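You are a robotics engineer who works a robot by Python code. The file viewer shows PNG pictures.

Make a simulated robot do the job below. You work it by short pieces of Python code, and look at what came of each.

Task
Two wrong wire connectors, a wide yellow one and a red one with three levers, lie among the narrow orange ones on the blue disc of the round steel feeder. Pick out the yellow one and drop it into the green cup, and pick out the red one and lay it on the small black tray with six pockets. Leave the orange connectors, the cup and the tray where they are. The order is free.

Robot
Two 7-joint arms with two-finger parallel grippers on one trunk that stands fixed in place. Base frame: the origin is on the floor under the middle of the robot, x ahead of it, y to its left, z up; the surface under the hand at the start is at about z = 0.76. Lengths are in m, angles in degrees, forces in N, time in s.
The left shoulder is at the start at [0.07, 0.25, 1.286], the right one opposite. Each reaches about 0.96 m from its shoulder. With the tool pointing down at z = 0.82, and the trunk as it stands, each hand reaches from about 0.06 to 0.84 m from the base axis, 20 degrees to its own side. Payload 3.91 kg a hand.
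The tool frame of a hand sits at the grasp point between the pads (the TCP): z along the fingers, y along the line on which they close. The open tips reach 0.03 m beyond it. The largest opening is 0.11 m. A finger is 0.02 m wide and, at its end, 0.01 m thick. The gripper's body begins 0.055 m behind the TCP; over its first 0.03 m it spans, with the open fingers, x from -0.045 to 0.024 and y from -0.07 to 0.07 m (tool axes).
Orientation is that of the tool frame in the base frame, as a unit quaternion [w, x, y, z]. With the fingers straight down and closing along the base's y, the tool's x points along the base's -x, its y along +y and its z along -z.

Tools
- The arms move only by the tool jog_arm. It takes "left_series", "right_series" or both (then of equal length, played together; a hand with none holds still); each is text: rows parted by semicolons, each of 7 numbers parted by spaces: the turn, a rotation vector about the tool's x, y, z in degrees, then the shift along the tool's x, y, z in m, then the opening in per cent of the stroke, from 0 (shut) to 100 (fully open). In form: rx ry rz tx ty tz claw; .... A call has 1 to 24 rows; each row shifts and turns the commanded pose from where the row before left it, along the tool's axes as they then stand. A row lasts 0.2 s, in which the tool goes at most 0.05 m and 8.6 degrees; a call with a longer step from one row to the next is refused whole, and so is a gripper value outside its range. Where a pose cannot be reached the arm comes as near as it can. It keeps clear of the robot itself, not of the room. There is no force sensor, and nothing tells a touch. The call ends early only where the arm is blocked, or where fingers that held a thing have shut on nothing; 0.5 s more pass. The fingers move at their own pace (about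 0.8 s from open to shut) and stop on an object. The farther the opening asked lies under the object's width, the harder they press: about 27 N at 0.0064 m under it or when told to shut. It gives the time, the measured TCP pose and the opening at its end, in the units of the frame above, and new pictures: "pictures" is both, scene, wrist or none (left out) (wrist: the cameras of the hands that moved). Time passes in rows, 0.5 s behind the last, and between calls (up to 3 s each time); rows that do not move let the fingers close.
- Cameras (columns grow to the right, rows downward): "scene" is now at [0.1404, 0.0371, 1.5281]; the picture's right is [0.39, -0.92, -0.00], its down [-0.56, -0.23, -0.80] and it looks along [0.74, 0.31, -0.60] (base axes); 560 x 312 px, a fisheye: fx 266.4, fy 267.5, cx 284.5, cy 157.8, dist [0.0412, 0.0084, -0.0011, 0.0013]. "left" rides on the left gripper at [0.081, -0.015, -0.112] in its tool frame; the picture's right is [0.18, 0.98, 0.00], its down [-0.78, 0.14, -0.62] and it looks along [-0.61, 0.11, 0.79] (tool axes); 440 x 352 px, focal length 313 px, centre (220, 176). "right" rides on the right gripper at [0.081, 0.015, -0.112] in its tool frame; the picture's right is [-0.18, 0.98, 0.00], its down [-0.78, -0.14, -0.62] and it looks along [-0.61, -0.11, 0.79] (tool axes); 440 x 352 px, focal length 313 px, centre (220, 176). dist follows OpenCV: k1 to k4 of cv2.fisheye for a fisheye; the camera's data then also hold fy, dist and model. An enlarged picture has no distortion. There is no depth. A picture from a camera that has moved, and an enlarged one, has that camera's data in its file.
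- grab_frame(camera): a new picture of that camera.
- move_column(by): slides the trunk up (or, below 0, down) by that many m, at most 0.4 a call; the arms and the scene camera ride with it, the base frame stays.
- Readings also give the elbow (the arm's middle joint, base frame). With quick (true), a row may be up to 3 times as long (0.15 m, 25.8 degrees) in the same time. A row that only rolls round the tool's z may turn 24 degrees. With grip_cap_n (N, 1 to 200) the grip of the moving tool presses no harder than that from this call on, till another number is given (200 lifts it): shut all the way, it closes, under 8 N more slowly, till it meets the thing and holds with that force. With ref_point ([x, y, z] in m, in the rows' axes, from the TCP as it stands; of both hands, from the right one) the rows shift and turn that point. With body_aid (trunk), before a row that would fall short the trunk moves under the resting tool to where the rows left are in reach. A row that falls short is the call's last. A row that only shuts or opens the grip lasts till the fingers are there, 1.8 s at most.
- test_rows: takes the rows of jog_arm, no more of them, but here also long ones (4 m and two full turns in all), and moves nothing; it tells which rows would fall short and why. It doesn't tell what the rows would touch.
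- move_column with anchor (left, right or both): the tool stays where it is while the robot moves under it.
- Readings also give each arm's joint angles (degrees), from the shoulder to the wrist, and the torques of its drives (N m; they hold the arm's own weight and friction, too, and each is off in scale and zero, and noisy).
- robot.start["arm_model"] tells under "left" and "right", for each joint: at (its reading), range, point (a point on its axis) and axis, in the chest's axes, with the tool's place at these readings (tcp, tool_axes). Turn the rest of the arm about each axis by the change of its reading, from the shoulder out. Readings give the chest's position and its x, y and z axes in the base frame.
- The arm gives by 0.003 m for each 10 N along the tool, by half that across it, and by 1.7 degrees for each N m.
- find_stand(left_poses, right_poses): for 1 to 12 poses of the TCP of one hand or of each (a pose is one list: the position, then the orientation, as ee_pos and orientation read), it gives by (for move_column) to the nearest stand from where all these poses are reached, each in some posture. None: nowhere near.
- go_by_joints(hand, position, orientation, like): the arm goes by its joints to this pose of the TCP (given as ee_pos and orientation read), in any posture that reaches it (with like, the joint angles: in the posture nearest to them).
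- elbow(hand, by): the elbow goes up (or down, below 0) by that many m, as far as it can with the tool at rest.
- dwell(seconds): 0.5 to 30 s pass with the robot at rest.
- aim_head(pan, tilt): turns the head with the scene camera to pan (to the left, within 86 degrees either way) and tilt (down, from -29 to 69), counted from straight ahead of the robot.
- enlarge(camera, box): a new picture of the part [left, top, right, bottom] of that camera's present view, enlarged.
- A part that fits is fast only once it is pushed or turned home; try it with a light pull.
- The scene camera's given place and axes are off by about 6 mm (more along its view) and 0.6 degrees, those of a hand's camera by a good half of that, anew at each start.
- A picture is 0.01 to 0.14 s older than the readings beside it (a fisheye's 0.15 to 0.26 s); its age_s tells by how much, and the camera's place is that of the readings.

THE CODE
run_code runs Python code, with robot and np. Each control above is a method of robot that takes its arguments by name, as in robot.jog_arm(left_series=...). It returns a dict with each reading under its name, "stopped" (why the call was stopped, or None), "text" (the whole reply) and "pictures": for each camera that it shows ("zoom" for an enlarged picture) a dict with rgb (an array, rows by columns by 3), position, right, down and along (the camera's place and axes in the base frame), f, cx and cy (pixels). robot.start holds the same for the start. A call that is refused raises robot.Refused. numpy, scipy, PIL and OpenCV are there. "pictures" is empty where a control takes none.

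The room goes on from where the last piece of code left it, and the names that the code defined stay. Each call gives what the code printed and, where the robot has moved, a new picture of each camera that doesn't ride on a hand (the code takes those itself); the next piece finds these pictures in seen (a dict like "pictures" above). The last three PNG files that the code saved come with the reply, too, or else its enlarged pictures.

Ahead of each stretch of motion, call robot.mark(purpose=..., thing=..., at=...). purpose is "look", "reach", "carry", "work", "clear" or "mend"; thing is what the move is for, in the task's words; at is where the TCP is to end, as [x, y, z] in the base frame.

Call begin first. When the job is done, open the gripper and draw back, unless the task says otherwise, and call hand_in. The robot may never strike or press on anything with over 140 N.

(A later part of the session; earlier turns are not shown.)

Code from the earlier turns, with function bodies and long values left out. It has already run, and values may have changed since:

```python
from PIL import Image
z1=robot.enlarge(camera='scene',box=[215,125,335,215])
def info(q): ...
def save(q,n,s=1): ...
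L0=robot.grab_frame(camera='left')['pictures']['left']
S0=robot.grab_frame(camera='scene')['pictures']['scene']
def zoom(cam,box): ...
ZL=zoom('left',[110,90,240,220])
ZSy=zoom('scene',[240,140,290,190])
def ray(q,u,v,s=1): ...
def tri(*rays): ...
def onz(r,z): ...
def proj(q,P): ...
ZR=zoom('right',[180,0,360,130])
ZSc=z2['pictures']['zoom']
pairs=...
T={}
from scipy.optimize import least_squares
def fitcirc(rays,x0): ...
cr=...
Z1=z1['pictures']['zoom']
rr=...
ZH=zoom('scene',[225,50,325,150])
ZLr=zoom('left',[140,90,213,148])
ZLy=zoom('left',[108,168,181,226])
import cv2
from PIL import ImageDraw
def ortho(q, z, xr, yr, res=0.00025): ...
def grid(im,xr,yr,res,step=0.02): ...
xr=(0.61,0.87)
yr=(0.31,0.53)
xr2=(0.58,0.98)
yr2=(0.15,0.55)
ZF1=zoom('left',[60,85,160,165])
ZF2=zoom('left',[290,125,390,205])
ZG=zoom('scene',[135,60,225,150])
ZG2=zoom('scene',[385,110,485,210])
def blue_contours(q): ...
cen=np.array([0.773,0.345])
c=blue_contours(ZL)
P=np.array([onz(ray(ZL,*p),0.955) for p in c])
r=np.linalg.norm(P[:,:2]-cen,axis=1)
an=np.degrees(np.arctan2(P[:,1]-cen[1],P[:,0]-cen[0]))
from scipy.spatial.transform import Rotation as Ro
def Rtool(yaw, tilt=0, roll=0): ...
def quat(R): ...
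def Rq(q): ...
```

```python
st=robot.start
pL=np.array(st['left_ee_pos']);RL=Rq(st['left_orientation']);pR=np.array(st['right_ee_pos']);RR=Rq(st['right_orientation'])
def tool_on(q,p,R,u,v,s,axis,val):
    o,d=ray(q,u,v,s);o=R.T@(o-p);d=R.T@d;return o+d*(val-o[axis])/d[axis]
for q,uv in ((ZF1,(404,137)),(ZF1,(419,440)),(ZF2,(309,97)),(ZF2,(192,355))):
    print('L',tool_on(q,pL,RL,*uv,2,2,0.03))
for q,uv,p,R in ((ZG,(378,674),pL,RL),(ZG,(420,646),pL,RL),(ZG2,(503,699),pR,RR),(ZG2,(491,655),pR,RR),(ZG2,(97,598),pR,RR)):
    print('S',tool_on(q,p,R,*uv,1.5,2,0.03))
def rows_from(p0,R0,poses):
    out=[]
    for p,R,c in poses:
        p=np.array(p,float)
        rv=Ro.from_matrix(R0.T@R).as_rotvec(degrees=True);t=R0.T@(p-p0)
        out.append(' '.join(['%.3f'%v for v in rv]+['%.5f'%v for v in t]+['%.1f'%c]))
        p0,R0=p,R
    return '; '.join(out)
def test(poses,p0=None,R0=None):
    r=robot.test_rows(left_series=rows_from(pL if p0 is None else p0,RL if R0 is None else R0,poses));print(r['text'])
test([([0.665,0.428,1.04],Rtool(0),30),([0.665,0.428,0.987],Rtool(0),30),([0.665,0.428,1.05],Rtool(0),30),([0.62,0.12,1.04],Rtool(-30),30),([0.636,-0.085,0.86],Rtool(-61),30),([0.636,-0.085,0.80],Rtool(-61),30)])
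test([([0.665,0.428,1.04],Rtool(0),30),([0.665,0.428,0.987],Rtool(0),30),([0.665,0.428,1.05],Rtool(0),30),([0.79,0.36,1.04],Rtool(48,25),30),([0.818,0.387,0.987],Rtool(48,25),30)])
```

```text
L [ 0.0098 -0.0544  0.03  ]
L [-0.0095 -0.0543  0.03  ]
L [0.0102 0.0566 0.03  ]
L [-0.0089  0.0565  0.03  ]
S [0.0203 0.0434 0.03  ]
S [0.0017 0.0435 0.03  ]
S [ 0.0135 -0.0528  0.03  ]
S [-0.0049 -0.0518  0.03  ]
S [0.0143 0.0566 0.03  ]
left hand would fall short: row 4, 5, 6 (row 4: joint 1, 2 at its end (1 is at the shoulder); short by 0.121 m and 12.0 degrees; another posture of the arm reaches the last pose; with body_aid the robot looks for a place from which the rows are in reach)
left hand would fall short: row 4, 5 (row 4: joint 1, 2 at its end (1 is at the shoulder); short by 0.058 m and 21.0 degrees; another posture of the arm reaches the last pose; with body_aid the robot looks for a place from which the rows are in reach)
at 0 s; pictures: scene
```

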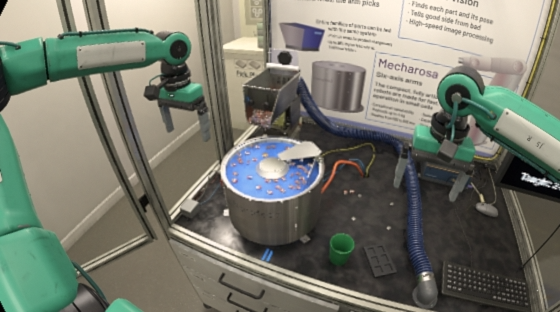

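```python
def fray(q,u,v,s=1):
    K=np.array([[q['f'],0,q['cx']],[0,q['fy'],q['cy']],[0,0,1]])
    n=cv2.fisheye.undistortPoints(np.array([[[u/s,v/s]]],float),K,np.array(q['dist']))[0,0]
    d=q['along']+q['right']*n[0]+q['down']*n[1];return np.array(q['position']),d/np.linalg.norm(d)
for n,uv in (('post foot',(338,455)),('door hinge foot',(305,478)),('door rail',(170,535)),('front rail',(560,540)),('front rail r',(850,620)),('side post',(455,335)),('right rail',(1040,500)),('right rail2',(1075,620))):
    print(n,onz(fray(S0,*uv,2),0.79))
AM=st['arm_model'];chest=np.array(st['chest position']);CA=np.array(st['chest axes']).T
def fk(side,q,chest=chest,CA=CA):
    m=AM[side];R=np.eye(3);t=np.zeros(3);pts=[]
    for i in range(7):
        a=np.array(m['axis'][i]);a=a/np.linalg.norm(a);p=np.array(m['point'][i])
        pts.append(chest+CA@(R@p+t))
        Ri=Ro.from_rotvec(a*np.radians(q[i]-m['at'][i])).as_matrix()
        t=R@(p-Ri@p)+t;R=R@Ri
    return chest+CA@(R@np.array(m['tcp'])+t),CA@R@np.array(m['tool_axes']).T,np.array(pts)
def ik(side,p,R,q0,w=0.0003,ch=chest):
    lo,hi=np.array(AM[side]['range']).T
    def f(q):
        a,B,_=fk(side,q,ch);return np.r_[(a-p)*10,Ro.from_matrix(B@R.T).as_rotvec()*3,(q-q0)*w]
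    s=least_squares(f,np.clip(q0,lo+1,hi-1),bounds=(lo,hi));return s.x,np.linalg.norm(s.fun[:3])/10
q0=np.array(st['left_joint angles'])
print(fk('left',q0)[0],fk('left',q0)[2])
rng=np.random.default_rng(0)
hov=np.array([0.665,0.428,1.06])
for like in ([90,40,-90,70,90,-80,0],[90,50,90,70,90,-80,0],[120,50,120,70,90,-80,0],[120,50,-120,70,90,-80,0],[60,50,-40,70,70,-80,0]):
    q,e=ik('left',hov,Rtool(0),np.array(like,float));print(np.round(q,1),round(e,4),fk('left',q)[2][3])
ZD=zoom('scene',[0,0,230,312]);save(ZD,'ZD',1.5)
ZE=zoom('scene',[400,40,560,312]);save(ZE,'ZE',1.5)
```

```text
post foot [0.4962 0.6397 0.79  ]
door hinge foot [0.4256 0.6618 0.79  ]
door rail [0.1966 0.8099 0.79  ]
front rail [0.5139 0.2086 0.79  ]
front rail r [ 0.5234 -0.2464  0.79  ]
side post [0.8788 0.6211 0.79  ]
right rail [ 0.85  -0.651  0.79 ]
right rail2 [ 0.5977 -0.6775  0.79  ]
[0.5402 0.4663 1.2316] [[0.0696 0.1746 1.2871]
 [0.0696 0.2502 1.2871]
 [0.1004 0.3486 1.3484]
 [0.1917 0.5739 1.4887]
 [0.3085 0.5501 1.4739]
 [0.5399 0.4663 1.4216]
 [0.54   0.4663 1.3666]]
[ 88.6  54.  -93.4  78.3  90.1 -85.4  24.4] 0.0 [0.3208 0.5619 1.2795]
[114.9 -15.7 147.   98.  164.   -3.7  20.2] 0.0608 [0.4287 0.1528 1.4351]
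[112.8 -10.3 134.5  78.4  55.   59.5 130.8] 0.0 [0.4401 0.193  1.4278]
[ 105.4   50.8 -120.8   78.3  103.8  -73.9   23. ] 0.0 [0.3288 0.5493 1.3477]
[  61.7   48.   -48.6   78.3   67.2 -104.3   20.6] 0.0 [0.3211 0.5375 1.1663]
at 0 s; pictures: ZD.png, ZE.png
```

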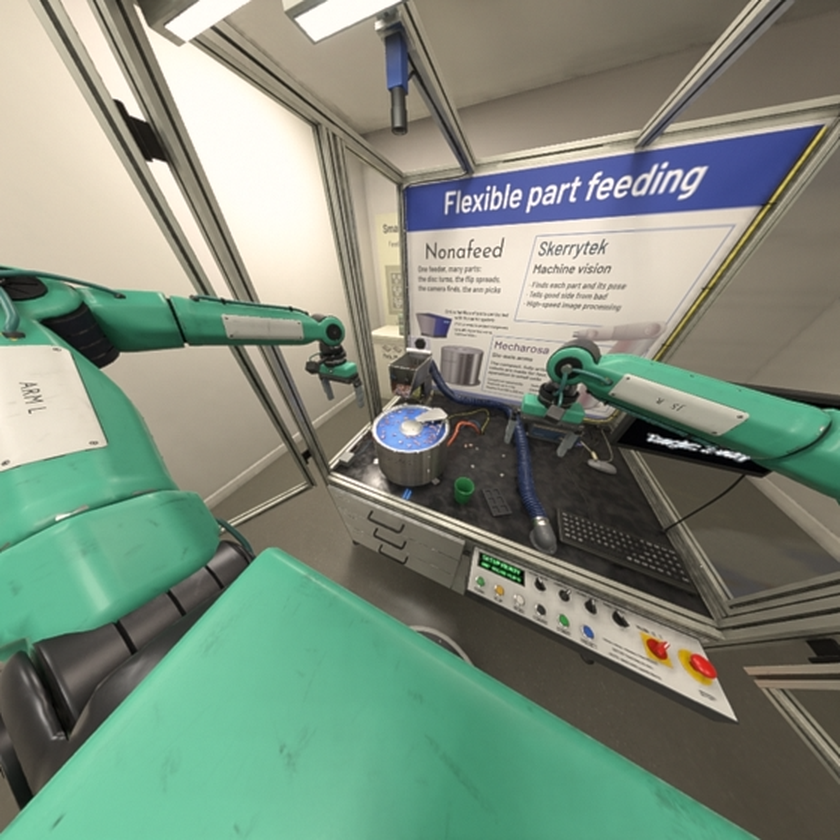

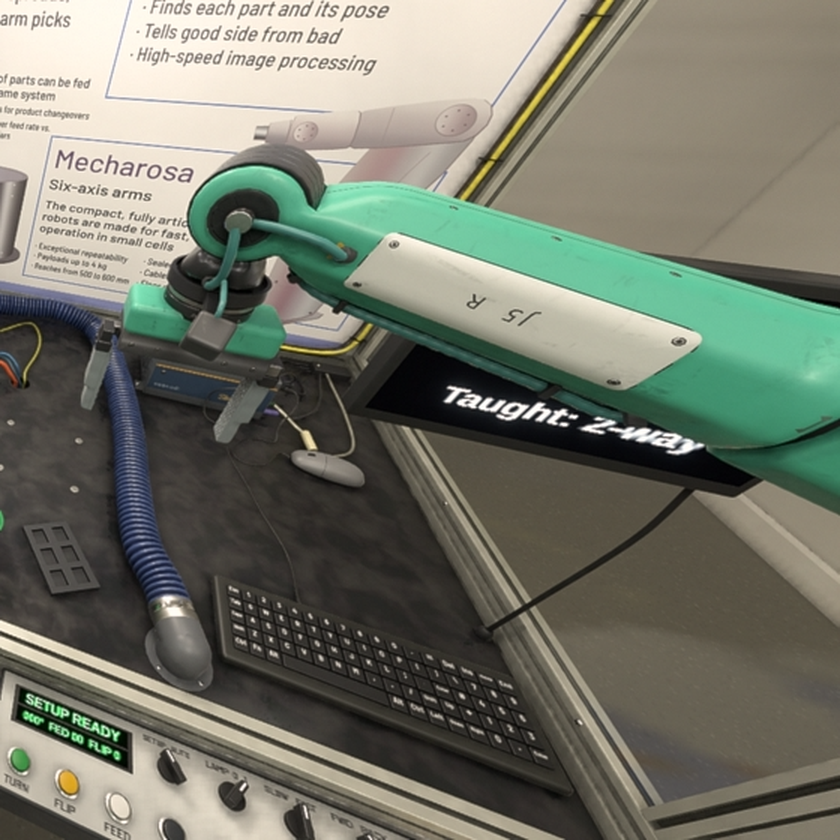

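```python
def segd(P,a,b):
    a=np.array(a);b=np.array(b);t=np.clip((P-a)@(b-a)/((b-a)@(b-a)),0,1);return np.linalg.norm(P-a-t*(b-a))
def walld(P): return min(segd(P[:2],(0.42,0.64),(0.0,0.91)),segd(P[:2],(0.45,0.62),(1.3,0.62)))
def show_path(qa,qb,n=9):
    for s in np.linspace(0,1,n):
        q=qa+(qb-qa)*s;p,R,pts=fk('left',q)
        hand=[p+R@np.array(v) for v in ((0,0.07,0.03),(0,-0.07,0.03),(-0.045,0.07,-0.06),(0.1,0,-0.11),(0.024,0.07,-0.06))]
        print('%.2f'%s,'tcp',p,'z',R[:,2].round(2),'elb',pts[3].round(3),'d',round(walld(pts[3]),3),round(walld(pts[5]),3),round(min(map(walld,hand)),3))
for like in ([90,40,-90,70,90,-80,0],[60,50,-40,70,70,-80,0],[75,50,-70,70,80,-80,0]):
    q,e=ik('left',np.array([0.655,0.42,1.07]),Rtool(0,10),np.array(like,float));print(np.round(q,1),e);show_path(q0,q)
for n,p,R in (('red',[0.66,0.428,0.987],Rtool(0,10)),('yel',[0.818,0.387,0.987],Rtool(48,25)),('cup',[0.645,0.054,0.87],Rtool(0,10)),('tray',[0.636,-0.085,0.80],Rtool(-60)),('tray',[0.636,-0.085,0.80],Rtool(-60,10)),('tray',[0.636,-0.085,0.80],Rtool(29)),('tray2',[0.70,-0.046,0.80],Rtool(-60,10))):
    q,e=ik('left',np.array(p),R,np.array([75,20,-70,60,80,-80,0.]));print(n,np.round(q,1),round(e,4),fk('left',q)[2][3])
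```

```text
[ 88.1  59.3 -91.7  88.7  84.1 -78.   30.1] 9.162196083226771e-06
0.00 tcp [0.5402 0.4663 1.2316] z [ 0. -0. -1.] elb [0.192 0.574 1.489] d 0.179 0.154 0.084
0.12 tcp [0.5059 0.5581 1.2276] z [ 0.07 -0.01 -1.  ] elb [0.128 0.606 1.461] d 0.186 0.06 0.003
0.25 tcp [0.475  0.6155 1.1938] z [ 0.11 -0.05 -0.99] elb [0.085 0.63  1.413] d 0.189 0.006 0.033
0.38 tcp [0.4634 0.6356 1.1416] z [ 0.13 -0.12 -0.98] elb [0.069 0.645 1.354] d 0.186 0.026 0.04
0.50 tcp [0.4769 0.6213 1.0878] z [ 0.13 -0.18 -0.97] elb [0.082 0.65  1.298] d 0.174 0.035 0.037
0.62 tcp [0.512  0.5805 1.0477] z [ 0.12 -0.22 -0.97] elb [0.119 0.646 1.256] d 0.157 0.002 0.017
0.75 tcp [0.5591 0.5249 1.0304] z [ 0.11 -0.21 -0.97] elb [0.174 0.633 1.236] d 0.139 0.056 0.005
0.88 tcp [0.6088 0.4675 1.0383] z [ 0.12 -0.14 -0.98] elb [0.235 0.612 1.243] d 0.123 0.127 0.069
1.00 tcp [0.655 0.42  1.07 ] z [ 0.17 -0.   -0.98] elb [0.291 0.584 1.279] d 0.117 0.2 0.13
[ 57.5  52.5 -45.7  88.7  65.3 -97.   24.9] 7.427477888557862e-06
0.00 tcp [0.5402 0.4663 1.2316] z [ 0. -0. -1.] elb [0.192 0.574 1.489] d 0.179 0.154 0.084
0.12 tcp [0.513  0.5483 1.2297] z [ 0.06  0.01 -1.  ] elb [0.138 0.608 1.453] d 0.179 0.073 0.002
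0.25 tcp [0.4874 0.6048 1.2042] z [ 0.09 -0.   -1.  ] elb [0.101 0.633 1.402] d 0.179 0.014 0.035
0.38 tcp [0.4749 0.6329 1.1624] z [ 0.1  -0.03 -0.99] elb [0.085 0.647 1.341] d 0.176 0.019 0.048
0.50 tcp [0.4818 0.6326 1.1152] z [ 0.11 -0.07 -0.99] elb [0.092 0.65  1.279] d 0.169 0.026 0.051
0.62 tcp [0.5088 0.6063 1.0744] z [ 0.1  -0.1  -0.99] elb [0.121 0.642 1.224] d 0.16 0.005 0.05
0.75 tcp [0.5517 0.5585 1.0498] z [ 0.11 -0.1  -0.99] elb [0.168 0.624 1.183] d 0.15 0.043 0.003
0.88 tcp [0.6033 0.4946 1.0476] z [ 0.13 -0.07 -0.99] elb [0.227 0.596 1.161] d 0.141 0.113 0.046
1.00 tcp [0.655 0.42  1.07 ] z [ 0.17 -0.   -0.98] elb [0.292 0.559 1.162] d 0.138 0.2 0.13
[ 73.6  58.2 -70.9  88.7  76.5 -86.   28.7] 8.01079574054809e-06
0.00 tcp [0.5402 0.4663 1.2316] z [ 0. -0. -1.] elb [0.192 0.574 1.489] d 0.179 0.154 0.084
0.12 tcp [0.5096 0.5529 1.2291] z [ 0.06  0.   -1.  ] elb [0.133 0.606 1.459] d 0.183 0.067 0.002
0.25 tcp [0.4813 0.61   1.2004] z [ 0.1  -0.03 -0.99] elb [0.093 0.63  1.411] d 0.185 0.005 0.033
0.38 tcp [0.4687 0.6349 1.1543] z [ 0.12 -0.07 -0.99] elb [0.077 0.645 1.354] d 0.182 0.028 0.044
0.50 tcp [0.4783 0.6286 1.1042] z [ 0.12 -0.12 -0.99] elb [0.085 0.65  1.297] d 0.172 0.032 0.045
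0.62 tcp [0.5089 0.596  1.0635] z [ 0.11 -0.16 -0.98] elb [0.117 0.646 1.249] d 0.159 0.005 0.036
0.75 tcp [0.5541 0.5445 1.042 ] z [ 0.11 -0.15 -0.98] elb [0.167 0.632 1.218] d 0.143 0.047 0.006
0.88 tcp [0.6053 0.483  1.0442] z [ 0.12 -0.1  -0.99] elb [0.228 0.61  1.211] d 0.129 0.118 0.056
1.00 tcp [0.655 0.42  1.07 ] z [ 0.17 -0.   -0.98] elb [0.289 0.58  1.229] d 0.121 0.2 0.13
red [ 65.5  56.6 -70.6  84.8  72.5 -78.5  26.8] 0.0 [0.287  0.5737 1.1951]
yel [ 72.4  30.1 -72.8  51.6  49.5 -77.9  70.9] 0.0 [0.4104 0.434  1.1852]
cup [ 58.5  18.2 -76.6  78.7  51.8 -81.3  58.7] 0.0 [0.401  0.3568 1.0892]
tray [ 61.6  -5.1 -88.3  47.   65.9 -74.2  -4.9] 0.0 [0.4187 0.1947 1.0989]
tray [ 59.7   0.9 -86.6  56.5  63.1 -65.9  -2.1] 0.0 [0.4156 0.2368 1.0859]
tray [ 57.8  -5.5 -79.4  47.   57.3 -77.8  82.1] 0.0 [0.4066 0.192  1.0788]
tray2 [ 61.6  -1.5 -83.5  41.7  68.2 -64.1 -15.9] 0.0 [0.4218 0.2199 1.0989]
at 0 s; pictures: none, as the robot has not moved
```

```python
tail=[([0.655,0.42,1.07],Rtool(0,10),30),([0.66,0.428,0.987],Rtool(0,10),30),([0.655,0.42,1.05],Rtool(0,10),30),([0.62,0.12,1.04],Rtool(-30,10),30),([0.636,-0.085,0.86],Rtool(-61,10),30),([0.636,-0.085,0.80],Rtool(-61,10),30)]
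r=robot.test_rows(left_series=rows_from(pL,RL,tail));print({k:v for k,v in r.items() if k!='pictures'})
for via in ([0.42,0.47,1.15],[0.38,0.47,1.15],[0.40,0.47,1.08],[0.35,0.45,1.10],[0.35,0.47,1.2],[0.30,0.45,1.12]):
    print(via,end=' ');test([(via,Rtool(0,5),60)]+tail)
```

```text
{'stopped': None, 'text': 'left hand would fall short: row 4, 5, 6 (row 4: joint 1, 2 at its end (1 is at the shoulder); short by 0.075 m and 7.0 degrees; another posture of the arm reaches the last pose; with body_aid the robot looks for a place from which the rows are in reach)', 'left hand would fall short': 'row 4, 5, 6 (row 4: joint 1, 2 at its end (1 is at the shoulder); short by 0.075 m and 7.0 degrees; another posture of the arm reaches the last pose; with body_aid the robot looks for a place from which the rows are in reach)'}
[0.42, 0.47, 1.15] every row is in reach
[0.38, 0.47, 1.15] every row is in reach
[0.4, 0.47, 1.08] every row is in reach
[0.35, 0.45, 1.1] every row is in reach
[0.35, 0.47, 1.2] every row is in reach
[0.3, 0.45, 1.12] every row is in reach
at 0 s; pictures: scene
```

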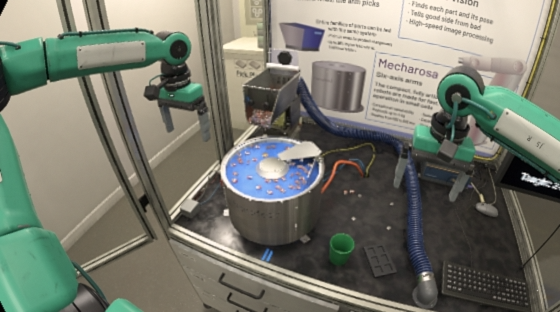

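```python
tail2=tail+[([0.636,-0.085,0.86],Rtool(-61,10),30),([0.62,0.12,1.04],Rtool(-10,15),30),([0.78,0.35,1.07],Rtool(48,25),30),([0.818,0.387,0.987],Rtool(48,25),30),([0.78,0.35,1.07],Rtool(48,25),30),([0.66,0.1,1.05],Rtool(20,15),30),([0.645,0.054,0.88],Rtool(10,10),30)]
for y in (0.44,0.47):
  for z in (1.15,1.10):
    for x in (0.52,0.49,0.46,0.43):
        via=[x,y,z];print(via,robot.test_rows(left_series=rows_from(pL,RL,[(via,Rtool(0,10),60)]+tail2))['text'][:110])
```

```text
[0.52, 0.44, 1.15] left hand would fall short: row 5, 6, 7, 8, 9, 10, 11, 12, 13, 14 (row 5: joint 1, 2 at its end (1 is at the s
[0.49, 0.44, 1.15] left hand would fall short: row 5, 6, 7, 8, 9, 10, 11, 12, 13, 14 (row 5: joint 1, 2 at its end (1 is at the s
[0.46, 0.44, 1.15] left hand would fall short: row 5, 6, 7, 8, 9, 10, 11, 12, 13, 14 (row 5: joint 1, 2 at its end (1 is at the s
[0.43, 0.44, 1.15] left hand would fall short: row 5, 6, 7, 8, 9, 10, 11, 12, 13, 14 (row 5: joint 1, 2 at its end (1 is at the s
[0.52, 0.44, 1.1] left hand would fall short: row 5, 6, 7, 8, 9, 10, 11, 12, 13, 14 (row 5: joint 1, 2 at its end (1 is at the s
[0.49, 0.44, 1.1] left hand would fall short: row 5, 6, 7, 8, 9, 10, 11, 12, 13, 14 (row 5: joint 1, 2 at its end (1 is at the s
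[0.46, 0.44, 1.1] left hand would fall short: row 5, 6, 7, 8, 9, 10, 11, 12, 13, 14 (row 5: joint 1, 2 at its end (1 is at the s
[0.43, 0.44, 1.1] every row is in reach
[0.52, 0.47, 1.15] left hand would fall short: row 5, 6, 7, 8, 9, 10, 11, 12, 13, 14 (row 5: joint 1, 2 at its end (1 is at the s
[0.49, 0.47, 1.15] left hand would fall short: row 5, 6, 7, 8, 9, 10, 11, 12, 13, 14 (row 5: joint 1, 2 at its end (1 is at the s
[0.46, 0.47, 1.15] left hand would fall short: row 5, 6, 7, 8, 9, 10, 11, 12, 13, 14 (row 5: joint 1, 2 at its end (1 is at the s
[0.43, 0.47, 1.15] every row is in reach
[0.52, 0.47, 1.1] left hand would fall short: row 5, 6, 7, 8, 9, 10, 11, 12, 13, 14 (row 5: joint 1, 2 at its end (1 is at the s
[0.49, 0.47, 1.1] left hand would fall short: row 5, 6, 7, 8, 9, 10, 11, 12, 13, 14 (row 5: joint 1, 2 at its end (1 is at the s
[0.46, 0.47, 1.1] left hand would fall short: row 5, 6, 7, 8, 9, 10, 11, 12, 13, 14 (row 5: joint 1, 2 at its end (1 is at the s
[0.43, 0.47, 1.1] every row is in reach
at 0 s; pictures: scene
```

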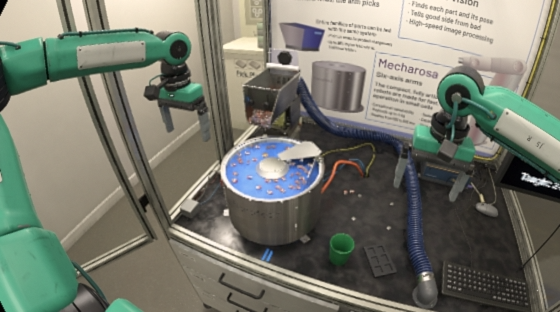

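```python
from scipy.interpolate import CubicSpline
from scipy.spatial.transform import Slerp
def ease(n,a=0.25):
    t=np.linspace(0,1,2001);v=np.minimum(1,np.minimum(t,1-t)/a);v=np.sin(v*np.pi/2)+0.08
    s=np.cumsum(v);s=(s-s[0])/(s[-1]-s[0]);return np.interp(np.arange(1,n+1)/n,t,s)
from scipy.special import comb
def bez(ctrl,R0,R1,c0,c1,n,rot=(0,1),cl=(0,1)):
    C=np.array(ctrl,float);k=len(C)-1;t=np.linspace(0,1,1001)
    P=sum(comb(k,i)*(t**i*(1-t)**(k-i))[:,None]*C[i] for i in range(k+1))
    L=np.r_[0,np.cumsum(np.linalg.norm(np.diff(P,axis=0),axis=1))];L/=L[-1]
    sl=Slerp([0,1],Ro.from_matrix([R0,R1]));out=[]
    for s in ease(n):
        p=np.array([np.interp(s,L,P[:,j]) for j in range(3)])
        a=np.clip((s-rot[0])/(rot[1]-rot[0]),0,1);b=np.clip((s-cl[0])/(cl[1]-cl[0]),0,1)
        out.append((p,sl(a).as_matrix(),c0+(c1-c0)*b))
    return out
def maxstep(p0,R0,poses):
    m=[0,0]
    for p,R,c in poses:
        m=[max(m[0],np.linalg.norm(p-p0)),max(m[1],np.degrees(Ro.from_matrix(R0.T@R).magnitude()))];p0,R0=p,R
    return np.round(m,3)
hov=np.array([0.664,0.427,1.045])
path=bez([pL,[0.35,0.475,1.17],[0.33,0.47,1.09],[0.58,0.43,1.09],hov],RL,Rtool(0),100,25,18,cl=(0.2,0.85))
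print(np.array([p for p,_,_ in path]),maxstep(pL,RL,path))
rest=[([0.665,0.428,0.987],Rtool(0),25),([0.665,0.428,1.05],Rtool(0),25),([0.65,0.1,1.04],Rtool(20),25),([0.672,-0.066,0.86],Rtool(29),25),([0.672,-0.066,0.795],Rtool(29),25)]
t=robot.test_rows(left_series=rows_from(pL,RL,path+rest))['text'];print(t)
if t.startswith('every row'):
    robot.mark(purpose='reach',thing='red connector',at=[0.665,0.428,0.987])
    r=robot.jog_arm(left_series=rows_from(pL,RL,path),pictures='wrist');print(r['text'])
    cp,cR=path[-1][0],path[-1][1]
    L1=r['pictures']['left'];save(L1,'L1',2)
```

```text
[[0.5399 0.467  1.2267]
 [0.5245 0.4676 1.2218]
 [0.5022 0.4684 1.2139]
 [0.476  0.4692 1.2031]
 [0.4491 0.4697 1.1894]
 [0.4245 0.4693 1.1719]
 [0.4093 0.4666 1.1467]
 [0.4231 0.4605 1.1219]
 [0.4489 0.4548 1.1074]
 [0.4769 0.4498 1.0972]
 [0.5057 0.4452 1.0891]
 [0.5347 0.4409 1.082 ]
 [0.5639 0.4369 1.0752]
 [0.5931 0.4333 1.0684]
 [0.6204 0.4303 1.0613]
 [0.6428 0.4283 1.0542]
 [0.6577 0.4273 1.0481]
 [0.664  0.427  1.045 ]] [0.03  0.011]
left hand would fall short: row 21, 22, 23 (row 21: joint 1, 2 at its end (1 is at the shoulder); short by 0.165 m and 10.0 degrees; another posture of the arm reaches the last pose; with body_aid the robot looks for a place from which the rows are in reach)
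at 0 s; pictures: scene
```

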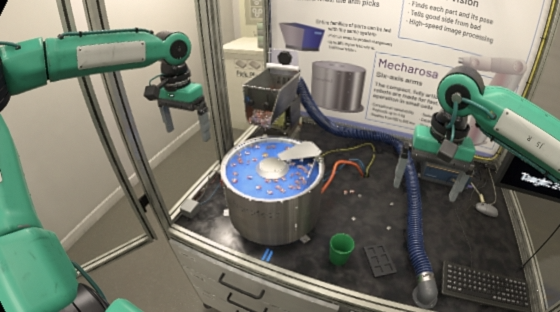

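```python
for dx in (0.01,0.02,0.03,0.04,0.05,0.06,0.08):
    path=bez([pL,[0.35-dx,0.475,1.17],[0.33-dx,0.47,1.09],[0.58,0.43,1.09],hov],RL,Rtool(0),100,25,18,cl=(0.2,0.85))
    print(dx,min(p[0] for p,_,_ in path).round(3),robot.test_rows(left_series=rows_from(pL,RL,path+rest))['text'][:150])
```

```text
0.01 0.403 left hand would fall short: row 21, 22, 23 (row 21: joint 1, 2 at its end (1 is at the shoulder); short by 0.164 m and 10.0 degrees; another posture o
0.02 0.396 left hand would fall short: row 21, 22, 23 (row 21: joint 1, 2 at its end (1 is at the shoulder); short by 0.164 m and 10.0 degrees; another posture o
0.03 0.389 left hand would fall short: row 21, 22, 23 (row 21: joint 1, 2 at its end (1 is at the shoulder); short by 0.165 m and 10.0 degrees; another posture o
0.04 0.383 left hand would fall short: row 21, 22, 23 (row 21: joint 1, 2 at its end (1 is at the shoulder); short by 0.165 m and 10.0 degrees; another posture o
0.05 0.377 every row is in reach
0.06 0.371 left hand would fall short: row 21, 22, 23 (row 21: joint 1, 2 at its end (1 is at the shoulder); short by 0.164 m and 10.0 degrees; another posture o
0.08 0.359 every row is in reach
at 0 s; pictures: scene
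```

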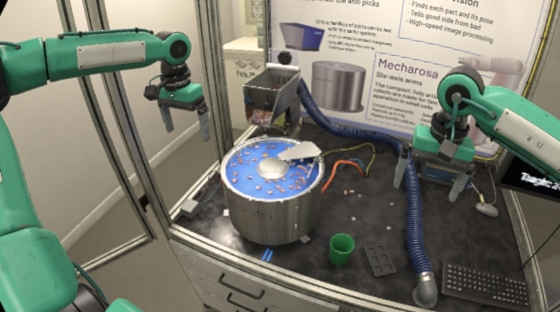

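```python
def path_clear(qa,qb,n=25):
    dm=9;zl=9;L=0;pp=None;xm=9
    for s in np.linspace(0,1,n):
        q=qa+(qb-qa)*s;p,R,pts=fk('left',q)
        hand=[p+R@np.array(v) for v in ((0,0.07,0.03),(-0.045,0.07,-0.06),(0.1,0,-0.11),(0.024,0.07,-0.06))]
        dm=min(dm,min(0.62-h[1] for h in hand));zl=min(zl,p[2]);xm=min(xm,p[0])
        if pp is not None:L+=np.linalg.norm(p-pp)
        pp=p
    return round(dm,3),round(zl,3),round(xm,3),round(L+np.linalg.norm(hov-pp),3)
for x in (0.42,0.46,0.5,0.54):
  for y in (0.33,0.37,0.41):
    for j1 in (15,35):
        q,e=ik('left',np.array([x,y,1.13]),Rtool(0),np.array([j1,60,-20,110,80,-90,20.]))
        print(x,y,np.round(q),path_clear(q0,q))
```

```text
0.42 0.33 [  46.   63.  -32.  130.   86. -115.   57.] (np.float64(0.016), np.float64(1.117), np.float64(0.405), np.float64(0.642))
0.42 0.33 [  46.   63.  -32.  130.   86. -115.   57.] (np.float64(0.016), np.float64(1.117), np.float64(0.405), np.float64(0.642))
0.42 0.37 [  38.   66.  -23.  128.   85. -115.   50.] (np.float64(0.018), np.float64(1.124), np.float64(0.406), np.float64(0.586))
0.42 0.37 [  39.   68.  -25.  128.   86. -113.   50.] (np.float64(0.018), np.float64(1.124), np.float64(0.407), np.float64(0.587))
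0.42 0.41 [  31.   71.  -16.  126.   86. -112.   43.] (np.float64(0.019), np.float64(1.129), np.float64(0.41), np.float64(0.538))
0.42 0.41 [  34.   75.  -21.  126.   87. -108.   43.] (np.float64(0.017), np.float64(1.129), np.float64(0.411), np.float64(0.54))
0.46 0.33 [  51.   60.  -37.  124.   84. -115.   54.] (np.float64(-0.001), np.float64(1.11), np.float64(0.42), np.float64(0.635))
0.46 0.33 [  51.   60.  -37.  124.   84. -115.   54.] (np.float64(-0.001), np.float64(1.11), np.float64(0.42), np.float64(0.635))
0.46 0.37 [  45.   63.  -30.  122.   83. -115.   47.] (np.float64(-0.002), np.float64(1.118), np.float64(0.422), np.float64(0.582))
0.46 0.37 [  45.   63.  -30.  122.   83. -115.   47.] (np.float64(-0.002), np.float64(1.118), np.float64(0.422), np.float64(0.582))
0.46 0.41 [  39.   66.  -23.  120.   82. -115.   40.] (np.float64(-0.004), np.float64(1.124), np.float64(0.426), np.float64(0.538))
0.46 0.41 [  40.   67.  -25.  120.   83. -113.   40.] (np.float64(-0.004), np.float64(1.124), np.float64(0.426), np.float64(0.538))
0.5 0.33 [  55.   56.  -41.  117.   81. -115.   50.] (np.float64(-0.018), np.float64(1.103), np.float64(0.432), np.float64(0.638))
0.5 0.33 [  55.   56.  -41.  117.   81. -115.   50.] (np.float64(-0.018), np.float64(1.103), np.float64(0.432), np.float64(0.638))
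0.5 0.37 [  51.   60.  -35.  115.   80. -115.   44.] (np.float64(-0.021), np.float64(1.111), np.float64(0.434), np.float64(0.586))
0.5 0.37 [  51.   60.  -35.  115.   80. -115.   44.] (np.float64(-0.021), np.float64(1.111), np.float64(0.434), np.float64(0.586))
0.5 0.41 [  47.   63.  -30.  113.   79. -115.   38.] (np.float64(-0.026), np.float64(1.118), np.float64(0.437), np.float64(0.545))
0.5 0.41 [  47.   63.  -30.  113.   79. -115.   38.] (np.float64(-0.026), np.float64(1.118), np.float64(0.437), np.float64(0.545))
0.54 0.33 [  59.   53.  -43.  109.   78. -115.   46.] (np.float64(-0.036), np.float64(1.094), np.float64(0.442), np.float64(0.65))
0.54 0.33 [  59.   53.  -43.  109.   78. -115.   46.] (np.float64(-0.036), np.float64(1.094), np.float64(0.442), np.float64(0.65))
0.54 0.37 [  56.   56.  -39.  108.   78. -115.   41.] (np.float64(-0.04), np.float64(1.102), np.float64(0.443), np.float64(0.599))
0.54 0.37 [  56.   56.  -39.  108.   78. -115.   41.] (np.float64(-0.04), np.float64(1.102), np.float64(0.443), np.float64(0.599))
0.54 0.41 [  52.   59.  -35.  106.   77. -115.   35.] (np.float64(-0.047), np.float64(1.11), np.float64(0.446), np.float64(0.56))
0.54 0.41 [  52.   59.  -35.  106.   77. -115.   35.] (np.float64(-0.047), np.float64(1.11), np.float64(0.446), np.float64(0.56))
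at 0 s; pictures: none, as the robot has not moved
```

```python
for y2 in (0.40,0.36,0.32):
  for dx in (-0.04,-0.02,0,0.02,0.04,0.06):
    path=bez([pL,[0.35-dx,0.51,1.17],[0.33-dx,y2+0.03,1.09],[0.56,y2,1.09],hov],RL,Rtool(0),100,25,18,cl=(0.2,0.85))
    P=np.array([p for p,_,_ in path])
    print(y2,dx,P[P[:,0].argmin()],P[:,1].min().round(3),P[:,1].max().round(3),robot.test_rows(left_series=rows_from(pL,RL,path+rest))['text'][:100])
```

```text
0.4 -0.04 [0.4349 0.4618 1.1412] 0.418 0.478 left hand would fall short: row 21, 22, 23 (row 21: joint 1, 2 at its end (1 is at the shoulder); sh
0.4 -0.02 [0.4209 0.4632 1.1435] 0.418 0.478 left hand would fall short: row 21, 22, 23 (row 21: joint 1, 2 at its end (1 is at the shoulder); sh
0.4 0 [0.4071 0.4646 1.146 ] 0.418 0.478 left hand would fall short: row 21, 22, 23 (row 21: joint 1, 2 at its end (1 is at the shoulder); sh
0.4 0.02 [0.3937 0.4659 1.1486] 0.418 0.478 left hand would fall short: row 21, 22, 23 (row 21: joint 1, 2 at its end (1 is at the shoulder); sh
0.4 0.04 [0.3808 0.4672 1.1512] 0.418 0.478 left hand would fall short: row 21, 22, 23 (row 21: joint 1, 2 at its end (1 is at the shoulder); sh
0.4 0.06 [0.3684 0.4685 1.1537] 0.418 0.478 left hand would fall short: row 21, 22, 23 (row 21: joint 1, 2 at its end (1 is at the shoulder); sh
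0.36 -0.04 [0.435  0.4435 1.1408] 0.395 0.475 left hand would fall short: row 21, 22, 23 (row 21: joint 1, 2 at its end (1 is at the shoulder); sh
0.36 -0.02 [0.4209 0.4453 1.1428] 0.395 0.475 left hand would fall short: row 21, 22, 23 (row 21: joint 1, 2 at its end (1 is at the shoulder); sh
0.36 0 [0.407  0.4472 1.145 ] 0.395 0.475 left hand would fall short: row 21, 22, 23 (row 21: joint 1, 2 at its end (1 is at the shoulder); sh
0.36 0.02 [0.3935 0.4491 1.1473] 0.395 0.475 left hand would fall short: row 21, 22, 23 (row 21: joint 1, 2 at its end (1 is at the shoulder); sh
0.36 0.04 [0.3802 0.451  1.1496] 0.395 0.475 left hand would fall short: row 21, 22, 23 (row 21: joint 1, 2 at its end (1 is at the shoulder); sh
0.36 0.06 [0.3674 0.4528 1.1519] 0.395 0.475 left hand would fall short: row 21, 22, 23 (row 21: joint 1, 2 at its end (1 is at the shoulder); sh
0.32 -0.04 [0.4351 0.4246 1.1401] 0.369 0.473 left hand would fall short: row 21, 22, 23 (row 21: joint 1, 2 at its end (1 is at the shoulder); sh
0.32 -0.02 [0.421  0.4266 1.1418] 0.369 0.473 left hand would fall short: row 21, 22, 23 (row 21: joint 1, 2 at its end (1 is at the shoulder); sh
0.32 0 [0.407  0.4288 1.1437] 0.37 0.473 left hand would fall short: row 21, 22, 23 (row 21: joint 1, 2 at its end (1 is at the shoulder); sh
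0.32 0.02 [0.3932 0.4311 1.1456] 0.369 0.473 left hand would fall short: row 21, 22, 23 (row 21: joint 1, 2 at its end (1 is at the shoulder); sh
0.32 0.04 [0.3797 0.4334 1.1477] 0.369 0.473 left hand would fall short: row 21, 22, 23 (row 21: joint 1, 2 at its end (1 is at the shoulder); sh
0.32 0.06 [0.3665 0.4356 1.1497] 0.369 0.473 left hand would fall short: row 21, 22, 23 (row 21: joint 1, 2 at its end (1 is at the shoulder); sh
at 0 s; pictures: scene
```

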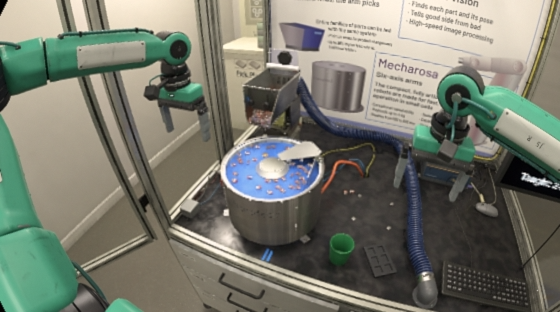

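```python
print('corner L0',onz(ray(L0,683,25,2),0.79),onz(ray(L0,683,25,2),0.77))
for uv in ((690,40),(780,100),(880,165)):
    o,d=ray(L0,*uv,2);print('post edge dir',np.degrees(np.arctan2(d[1],d[0])))
for uv in ((338,440),(240,240),(185,20),(150,0),(140,5),(120,0)):
    o,d=fray(S0,*uv,2);print('scene dir',uv,np.degrees(np.arctan2(d[1],d[0])),o[:2]+d[:2]*(0.63-o[1])/d[1])
def ik2(p,R,j1,q):
    lo,hi=np.array(AM['left']['range']).T
    def f(x):
        a,B,_=fk('left',np.r_[j1,x]);return np.r_[(a-p)*10,Ro.from_matrix(B@R.T).as_rotvec()*3]
    s=least_squares(f,q[1:],bounds=(lo[1:],hi[1:]));return np.r_[j1,s.x],np.linalg.norm(s.fun)
for x in (0.38,0.40,0.42):
  for y in (0.42,0.45):
    for j1 in (30,45,60):
        q,e=ik2(np.array([x,y,1.14]),Rtool(0),j1,np.array([j1,85,-30,120,85,-100,30.]))
        print(x,y,np.round(q),round(e,4),[float(v) for v in path_clear(q0,q)])
```

```text
corner L0 [0.5284 0.6614 0.79  ] [0.5307 0.6689 0.77  ]
post edge dir 71.29517838413031
post edge dir 71.6138060636759
post edge dir 71.94849138548732
scene dir (338, 440) 58.51064308436622 [0.5036 0.63  ]
scene dir (240, 240) 60.75186121768673 [0.4724 0.63  ]
scene dir (185, 20) 60.27751437639692 [0.4789 0.63  ]
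scene dir (150, 0) 63.0545175034253 [0.4418 0.63  ]
scene dir (140, 5) 64.03512724246278 [0.4291 0.63  ]
scene dir (120, 0) 65.69963743226198 [0.4081 0.63  ]
0.38 0.42 [ 30.  89. -22. 131.  95. -97.  42.] 0.0 [0.039, 1.14, 0.38, 0.547]
0.38 0.42 [ 45.  89. -37. 131.  95. -96.  42.] 0.0 [0.024, 1.14, 0.38, 0.571]
0.38 0.42 [ 60.  89. -52. 131.  95. -96.  42.] 0.0 [0.01, 1.14, 0.38, 0.597]
0.38 0.45 [ 30.  96. -26. 128.  97. -90.  35.] 0.0 [0.034, 1.14, 0.38, 0.533]
0.38 0.45 [ 45.  94. -39. 128.  96. -93.  36.] 0.0 [0.017, 1.14, 0.38, 0.56]
0.38 0.45 [ 60.  93. -53. 128.  95. -94.  36.] 0.0 [0.002, 1.14, 0.379, 0.588]
0.4 0.42 [  30.   81.  -18.  128.   91. -104.   42.] 0.0 [0.03, 1.14, 0.399, 0.533]
0.4 0.42 [  45.   85.  -35.  128.   93. -100.   42.] 0.0 [0.017, 1.14, 0.398, 0.555]
0.4 0.42 [ 60.  86. -51. 128.  94. -98.  42.] 0.0 [0.003, 1.14, 0.395, 0.581]
0.4 0.45 [ 30.  89. -22. 126.  94. -97.  36.] 0.0 [0.025, 1.14, 0.4, 0.515]
0.4 0.45 [ 45.  90. -37. 126.  94. -96.  36.] 0.0 [0.01, 1.14, 0.398, 0.542]
0.4 0.45 [ 60.  90. -52. 126.  94. -96.  36.] 0.0 [-0.005, 1.14, 0.394, 0.571]
0.42 0.42 [  30.   72.  -14.  125.   87. -113.   41.] 0.0 [0.019, 1.139, 0.411, 0.527]
0.42 0.42 [  45.   80.  -34.  125.   91. -103.   41.] 0.0 [0.009, 1.139, 0.41, 0.544]
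0.42 0.42 [  60.   83.  -51.  125.   93. -100.   41.] 0.0 [-0.004, 1.138, 0.406, 0.569]
0.42 0.45 [  30.   82.  -18.  123.   90. -104.   36.] 0.0 [0.016, 1.14, 0.415, 0.504]
0.42 0.45 [  45.   85.  -36.  123.   92. -100.   36.] 0.0 [0.002, 1.14, 0.411, 0.529]
0.42 0.45 [ 60.  86. -52. 123.  93. -98.  36.] 0.0 [-0.011, 1.14, 0.405, 0.557]
at 0 s; pictures: none, as the robot has not moved
```

```python
def lin(a,b,Ra,Rb,step,c0=25,c1=25):
    a=np.array(a,float);b=np.array(b,float);n=int(np.ceil(np.linalg.norm(b-a)/step));sl=Slerp([0,1],Ro.from_matrix([Ra,Rb]))
    return [(a+(b-a)*i/n,sl(i/n).as_matrix(),c0+(c1-c0)*i/n) for i in range(1,n+1)]
for tilt in (0,10,20):
  for via in ([0.46,0.46,1.12],[0.44,0.46,1.12],[0.42,0.46,1.12],[0.40,0.46,1.12],[0.38,0.46,1.12]):
    o=[]
    for step in (1,0.048,0.04,0.032):
        path=lin(pL,via,RL,Rtool(0,tilt),step)+lin(via,hov,Rtool(0,tilt),Rtool(0),step)
        o.append(robot.test_rows(left_series=rows_from(pL,RL,path+rest))['text'][:5])
    print(tilt,via,o)
```

```text
0 [0.46, 0.46, 1.12] ['left ', 'left ', 'left ', 'left ']
0 [0.44, 0.46, 1.12] ['left ', 'left ', 'left ', 'left ']
0 [0.42, 0.46, 1.12] ['left ', 'left ', 'left ', 'left ']
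0 [0.4, 0.46, 1.12] ['left ', 'left ', 'left ', 'left ']
0 [0.38, 0.46, 1.12] ['left ', 'left ', 'left ', 'left ']
10 [0.46, 0.46, 1.12] ['left ', 'left ', 'left ', 'left ']
10 [0.44, 0.46, 1.12] ['left ', 'left ', 'left ', 'left ']
10 [0.42, 0.46, 1.12] ['left ', 'left ', 'left ', 'left ']
10 [0.4, 0.46, 1.12] ['left ', 'left ', 'left ', 'left ']
10 [0.38, 0.46, 1.12] ['every', 'every', 'every', 'every']
20 [0.46, 0.46, 1.12] ['left ', 'left ', 'left ', 'left ']
20 [0.44, 0.46, 1.12] ['every', 'every', 'every', 'every']
20 [0.42, 0.46, 1.12] ['every', 'every', 'every', 'every']
20 [0.4, 0.46, 1.12] ['every', 'every', 'every', 'every']
20 [0.38, 0.46, 1.12] ['every', 'every', 'every', 'every']
at 0 s; pictures: scene
```

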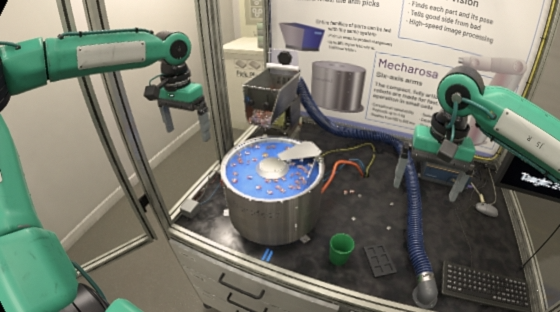

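```python
def mk(dx,tl,dy=0,dz=0,n=17):
    path=bez([pL,[0.37-dx,0.47+dy,1.15+dz],[0.35-dx,0.47+dy,1.08+dz],[0.58,0.43,1.09],hov],RL,Rtool(0),100,25,n,cl=(0.2,0.85))
    s=ease(n);w=np.where(s<0.42,np.sin(s/0.42*np.pi/2),np.cos((s-0.42)/0.58*np.pi/2))
    return [(p,Rtool(0,tl*k),c) for (p,_,c),k in zip(path,w)]
for tl in (14,18,22):
  for dx in (-0.04,-0.02,0,0.02):
    o=[]
    for dy,dz in ((0,0),(0.015,0),(-0.015,0),(0,0.03),(0,-0.03)):
        path=mk(dx,tl,dy,dz);o.append(robot.test_rows(left_series=rows_from(pL,RL,path+rest))['text'][:5])
    print(tl,dx,min(p[0] for p,_,_ in path).round(3),maxstep(pL,RL,path),o)
```

```text
14 -0.04 0.451 [0.028 3.015] ['left ', 'left ', 'left ', 'left ', 'left ']
14 -0.02 0.437 [0.029 3.015] ['left ', 'every', 'left ', 'left ', 'every']
14 0 0.423 [0.031 3.015] ['every', 'every', 'every', 'every', 'every']
14 0.02 0.409 [0.033 3.015] ['every', 'every', 'every', 'every', 'every']
18 -0.04 0.451 [0.028 3.877] ['every', 'every', 'left ', 'left ', 'every']
18 -0.02 0.437 [0.029 3.877] ['every', 'every', 'every', 'every', 'every']
18 0 0.423 [0.031 3.877] ['every', 'every', 'every', 'every', 'every']
18 0.02 0.409 [0.033 3.877] ['every', 'every', 'every', 'every', 'every']
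22 -0.04 0.451 [0.028 4.738] ['every', 'every', 'every', 'every', 'every']
22 -0.02 0.437 [0.029 4.738] ['every', 'every', 'every', 'every', 'every']
22 0 0.423 [0.031 4.738] ['every', 'every', 'every', 'every', 'every']
22 0.02 0.409 [0.033 4.738] ['every', 'every', 'every', 'every', 'every']
at 0 s; pictures: scene
```

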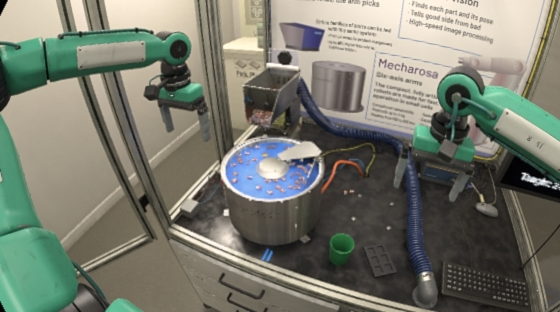

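```python
path=mk(-0.01,20)
t=robot.test_rows(left_series=rows_from(pL,RL,path+rest))['text'];print(t)
if t.startswith('every row'):
    robot.mark(purpose='reach',thing='red connector',at=[0.665,0.428,0.987])
    r=robot.jog_arm(left_series=rows_from(pL,RL,path),pictures='wrist');print(r['text'])
    cp,cR=path[-1][0],path[-1][1];r1=r
    L1=r['pictures']['left'];save(L1,'L1',2);print(info(L1))
    u,v=proj(L1,[0.661,0.428,0.96]);print(u,v)
    Z1r=zoom('left',[int(u)-60,int(v)-55,int(u)+90,int(v)+65]);save(Z1r,'Z1r',2.5)
```

```text
every row is in reach
time_s: 4.8
left_ee_pos: [0.6618, 0.4266, 1.047]
left_orientation: [0.001, -0.001, 1.0, 0.0]
left_opening: 0.0283
left_joint angles: [56.3, 46.4, -41.2, 80.4, 62.6, -106.7, 20.0]
left_joint torques: [21.58, 7.48, 8.25, 4.01, -0.02, -0.26, -0.26]
left_elbow: [0.3164, 0.5288, 1.1404]
right_ee_pos: [0.5716, -0.0882, 1.2125]
right_orientation: [-0.001, 0.001, 1.0, -0.001]
right_opening: 0.11
right_joint angles: [99.8, 29.1, -85.3, 98.4, -80.1, 98.1, -109.7]
right_joint torques: [25.09, -1.11, 7.84, -0.99, -0.05, 0.07, 0.22]
right_elbow: [0.4236, -0.4264, 1.3508]
left joints allow a turn about the tool's z of: [190.0, -150.0]
trunk travel left (down, up): [-0.721, 0.219]
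chest position: [0.0062, 0.0019, 1.2863]
chest axes: [[1.0, 0.0, -0.0042], [0.0, 1.0, -0.0009], [0.0042, 0.0009, 1.0]]
head pan, tilt: [22.7, 36.8]
{'position': [0.5803, 0.4118, 1.1588], 'right': [-0.1792, 0.9838, -0.0007], 'down': [0.774, 0.1414, 0.6173], 'along': [0.6074, 0.11, -0.7867], 'f': 313.2, 'cx': 220.0, 'cy': 176.0, 'age_s': 0.102}
222.44168707818145 88.37637508292902
at 5 s; pictures: scene, L1.png, Z1r.png
```

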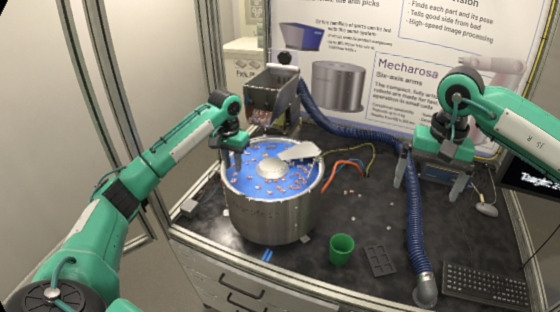

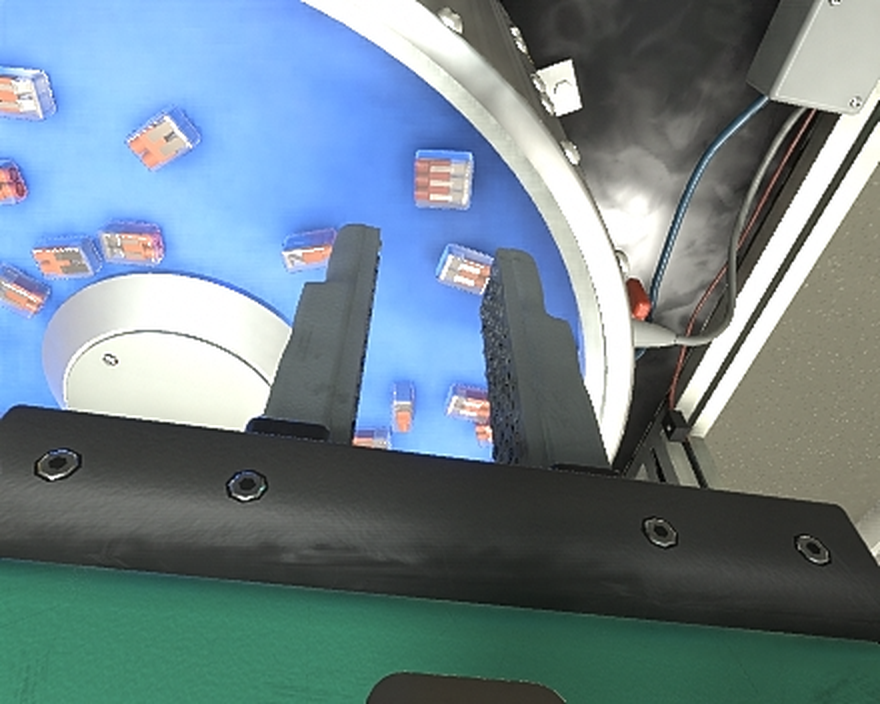

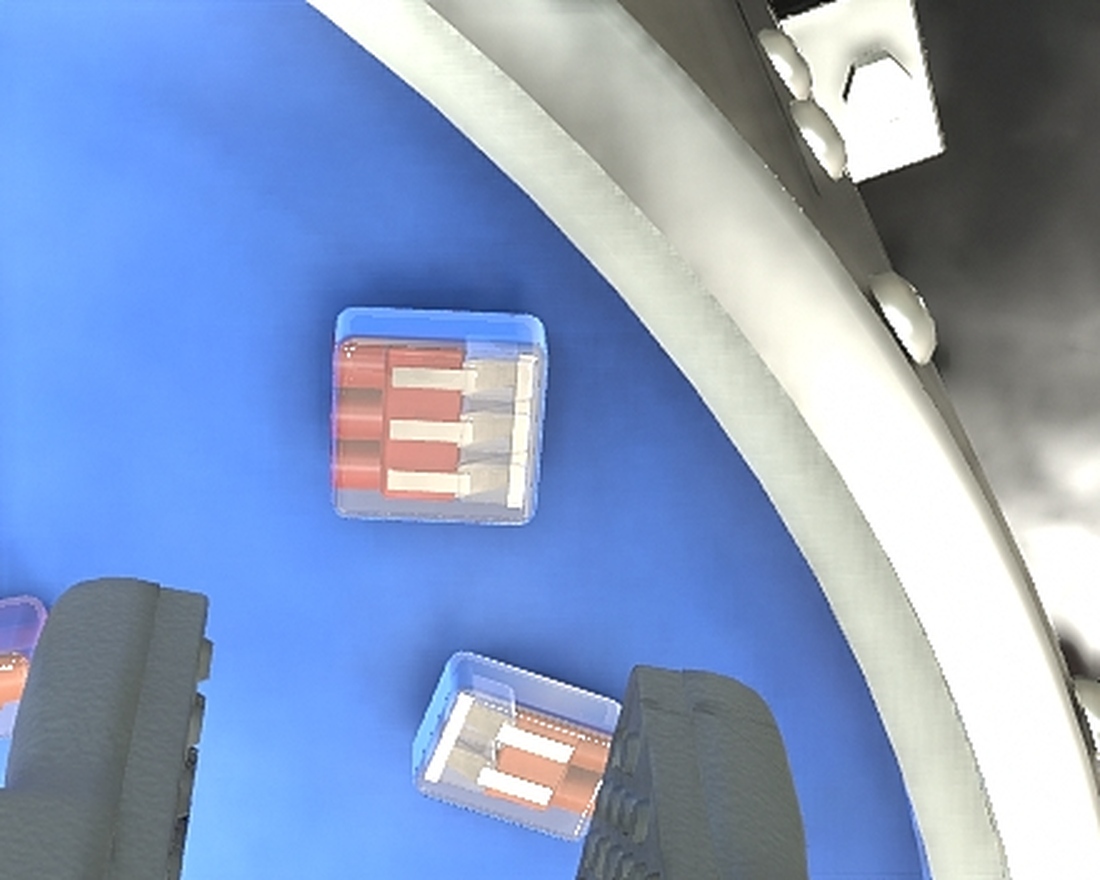

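```python
ZS1=zoom('scene',[218,150,262,194]);save(ZS1,'ZS1',2);print(info(ZS1))
Z1h=zoom('left',[0,20,220,210]);save(Z1h,'Z1h',2.5);print(info(Z1h))
ZS1b=zoom('scene',[245,150,295,200]);save(ZS1b,'ZS1b',2)
```

```text
{'position': [0.1411, 0.0368, 1.5281], 'right': [0.3859, -0.9225, -0.0008], 'down': [-0.5563, -0.232, -0.7979], 'along': [0.7359, 0.3084, -0.6027], 'f': 2089.0, 'cx': 635.3, 'cy': 166.3, 'age_s': 0.258}
{'position': [0.5803, 0.4118, 1.1588], 'right': [-0.1792, 0.9838, -0.0007], 'down': [0.774, 0.1414, 0.6173], 'along': [0.6074, 0.11, -0.7867], 'f': 580.2, 'cx': 407.6, 'cy': 289.0, 'age_s': 0.102}
at 5 s; pictures: ZS1.png, Z1h.png, ZS1b.png
```

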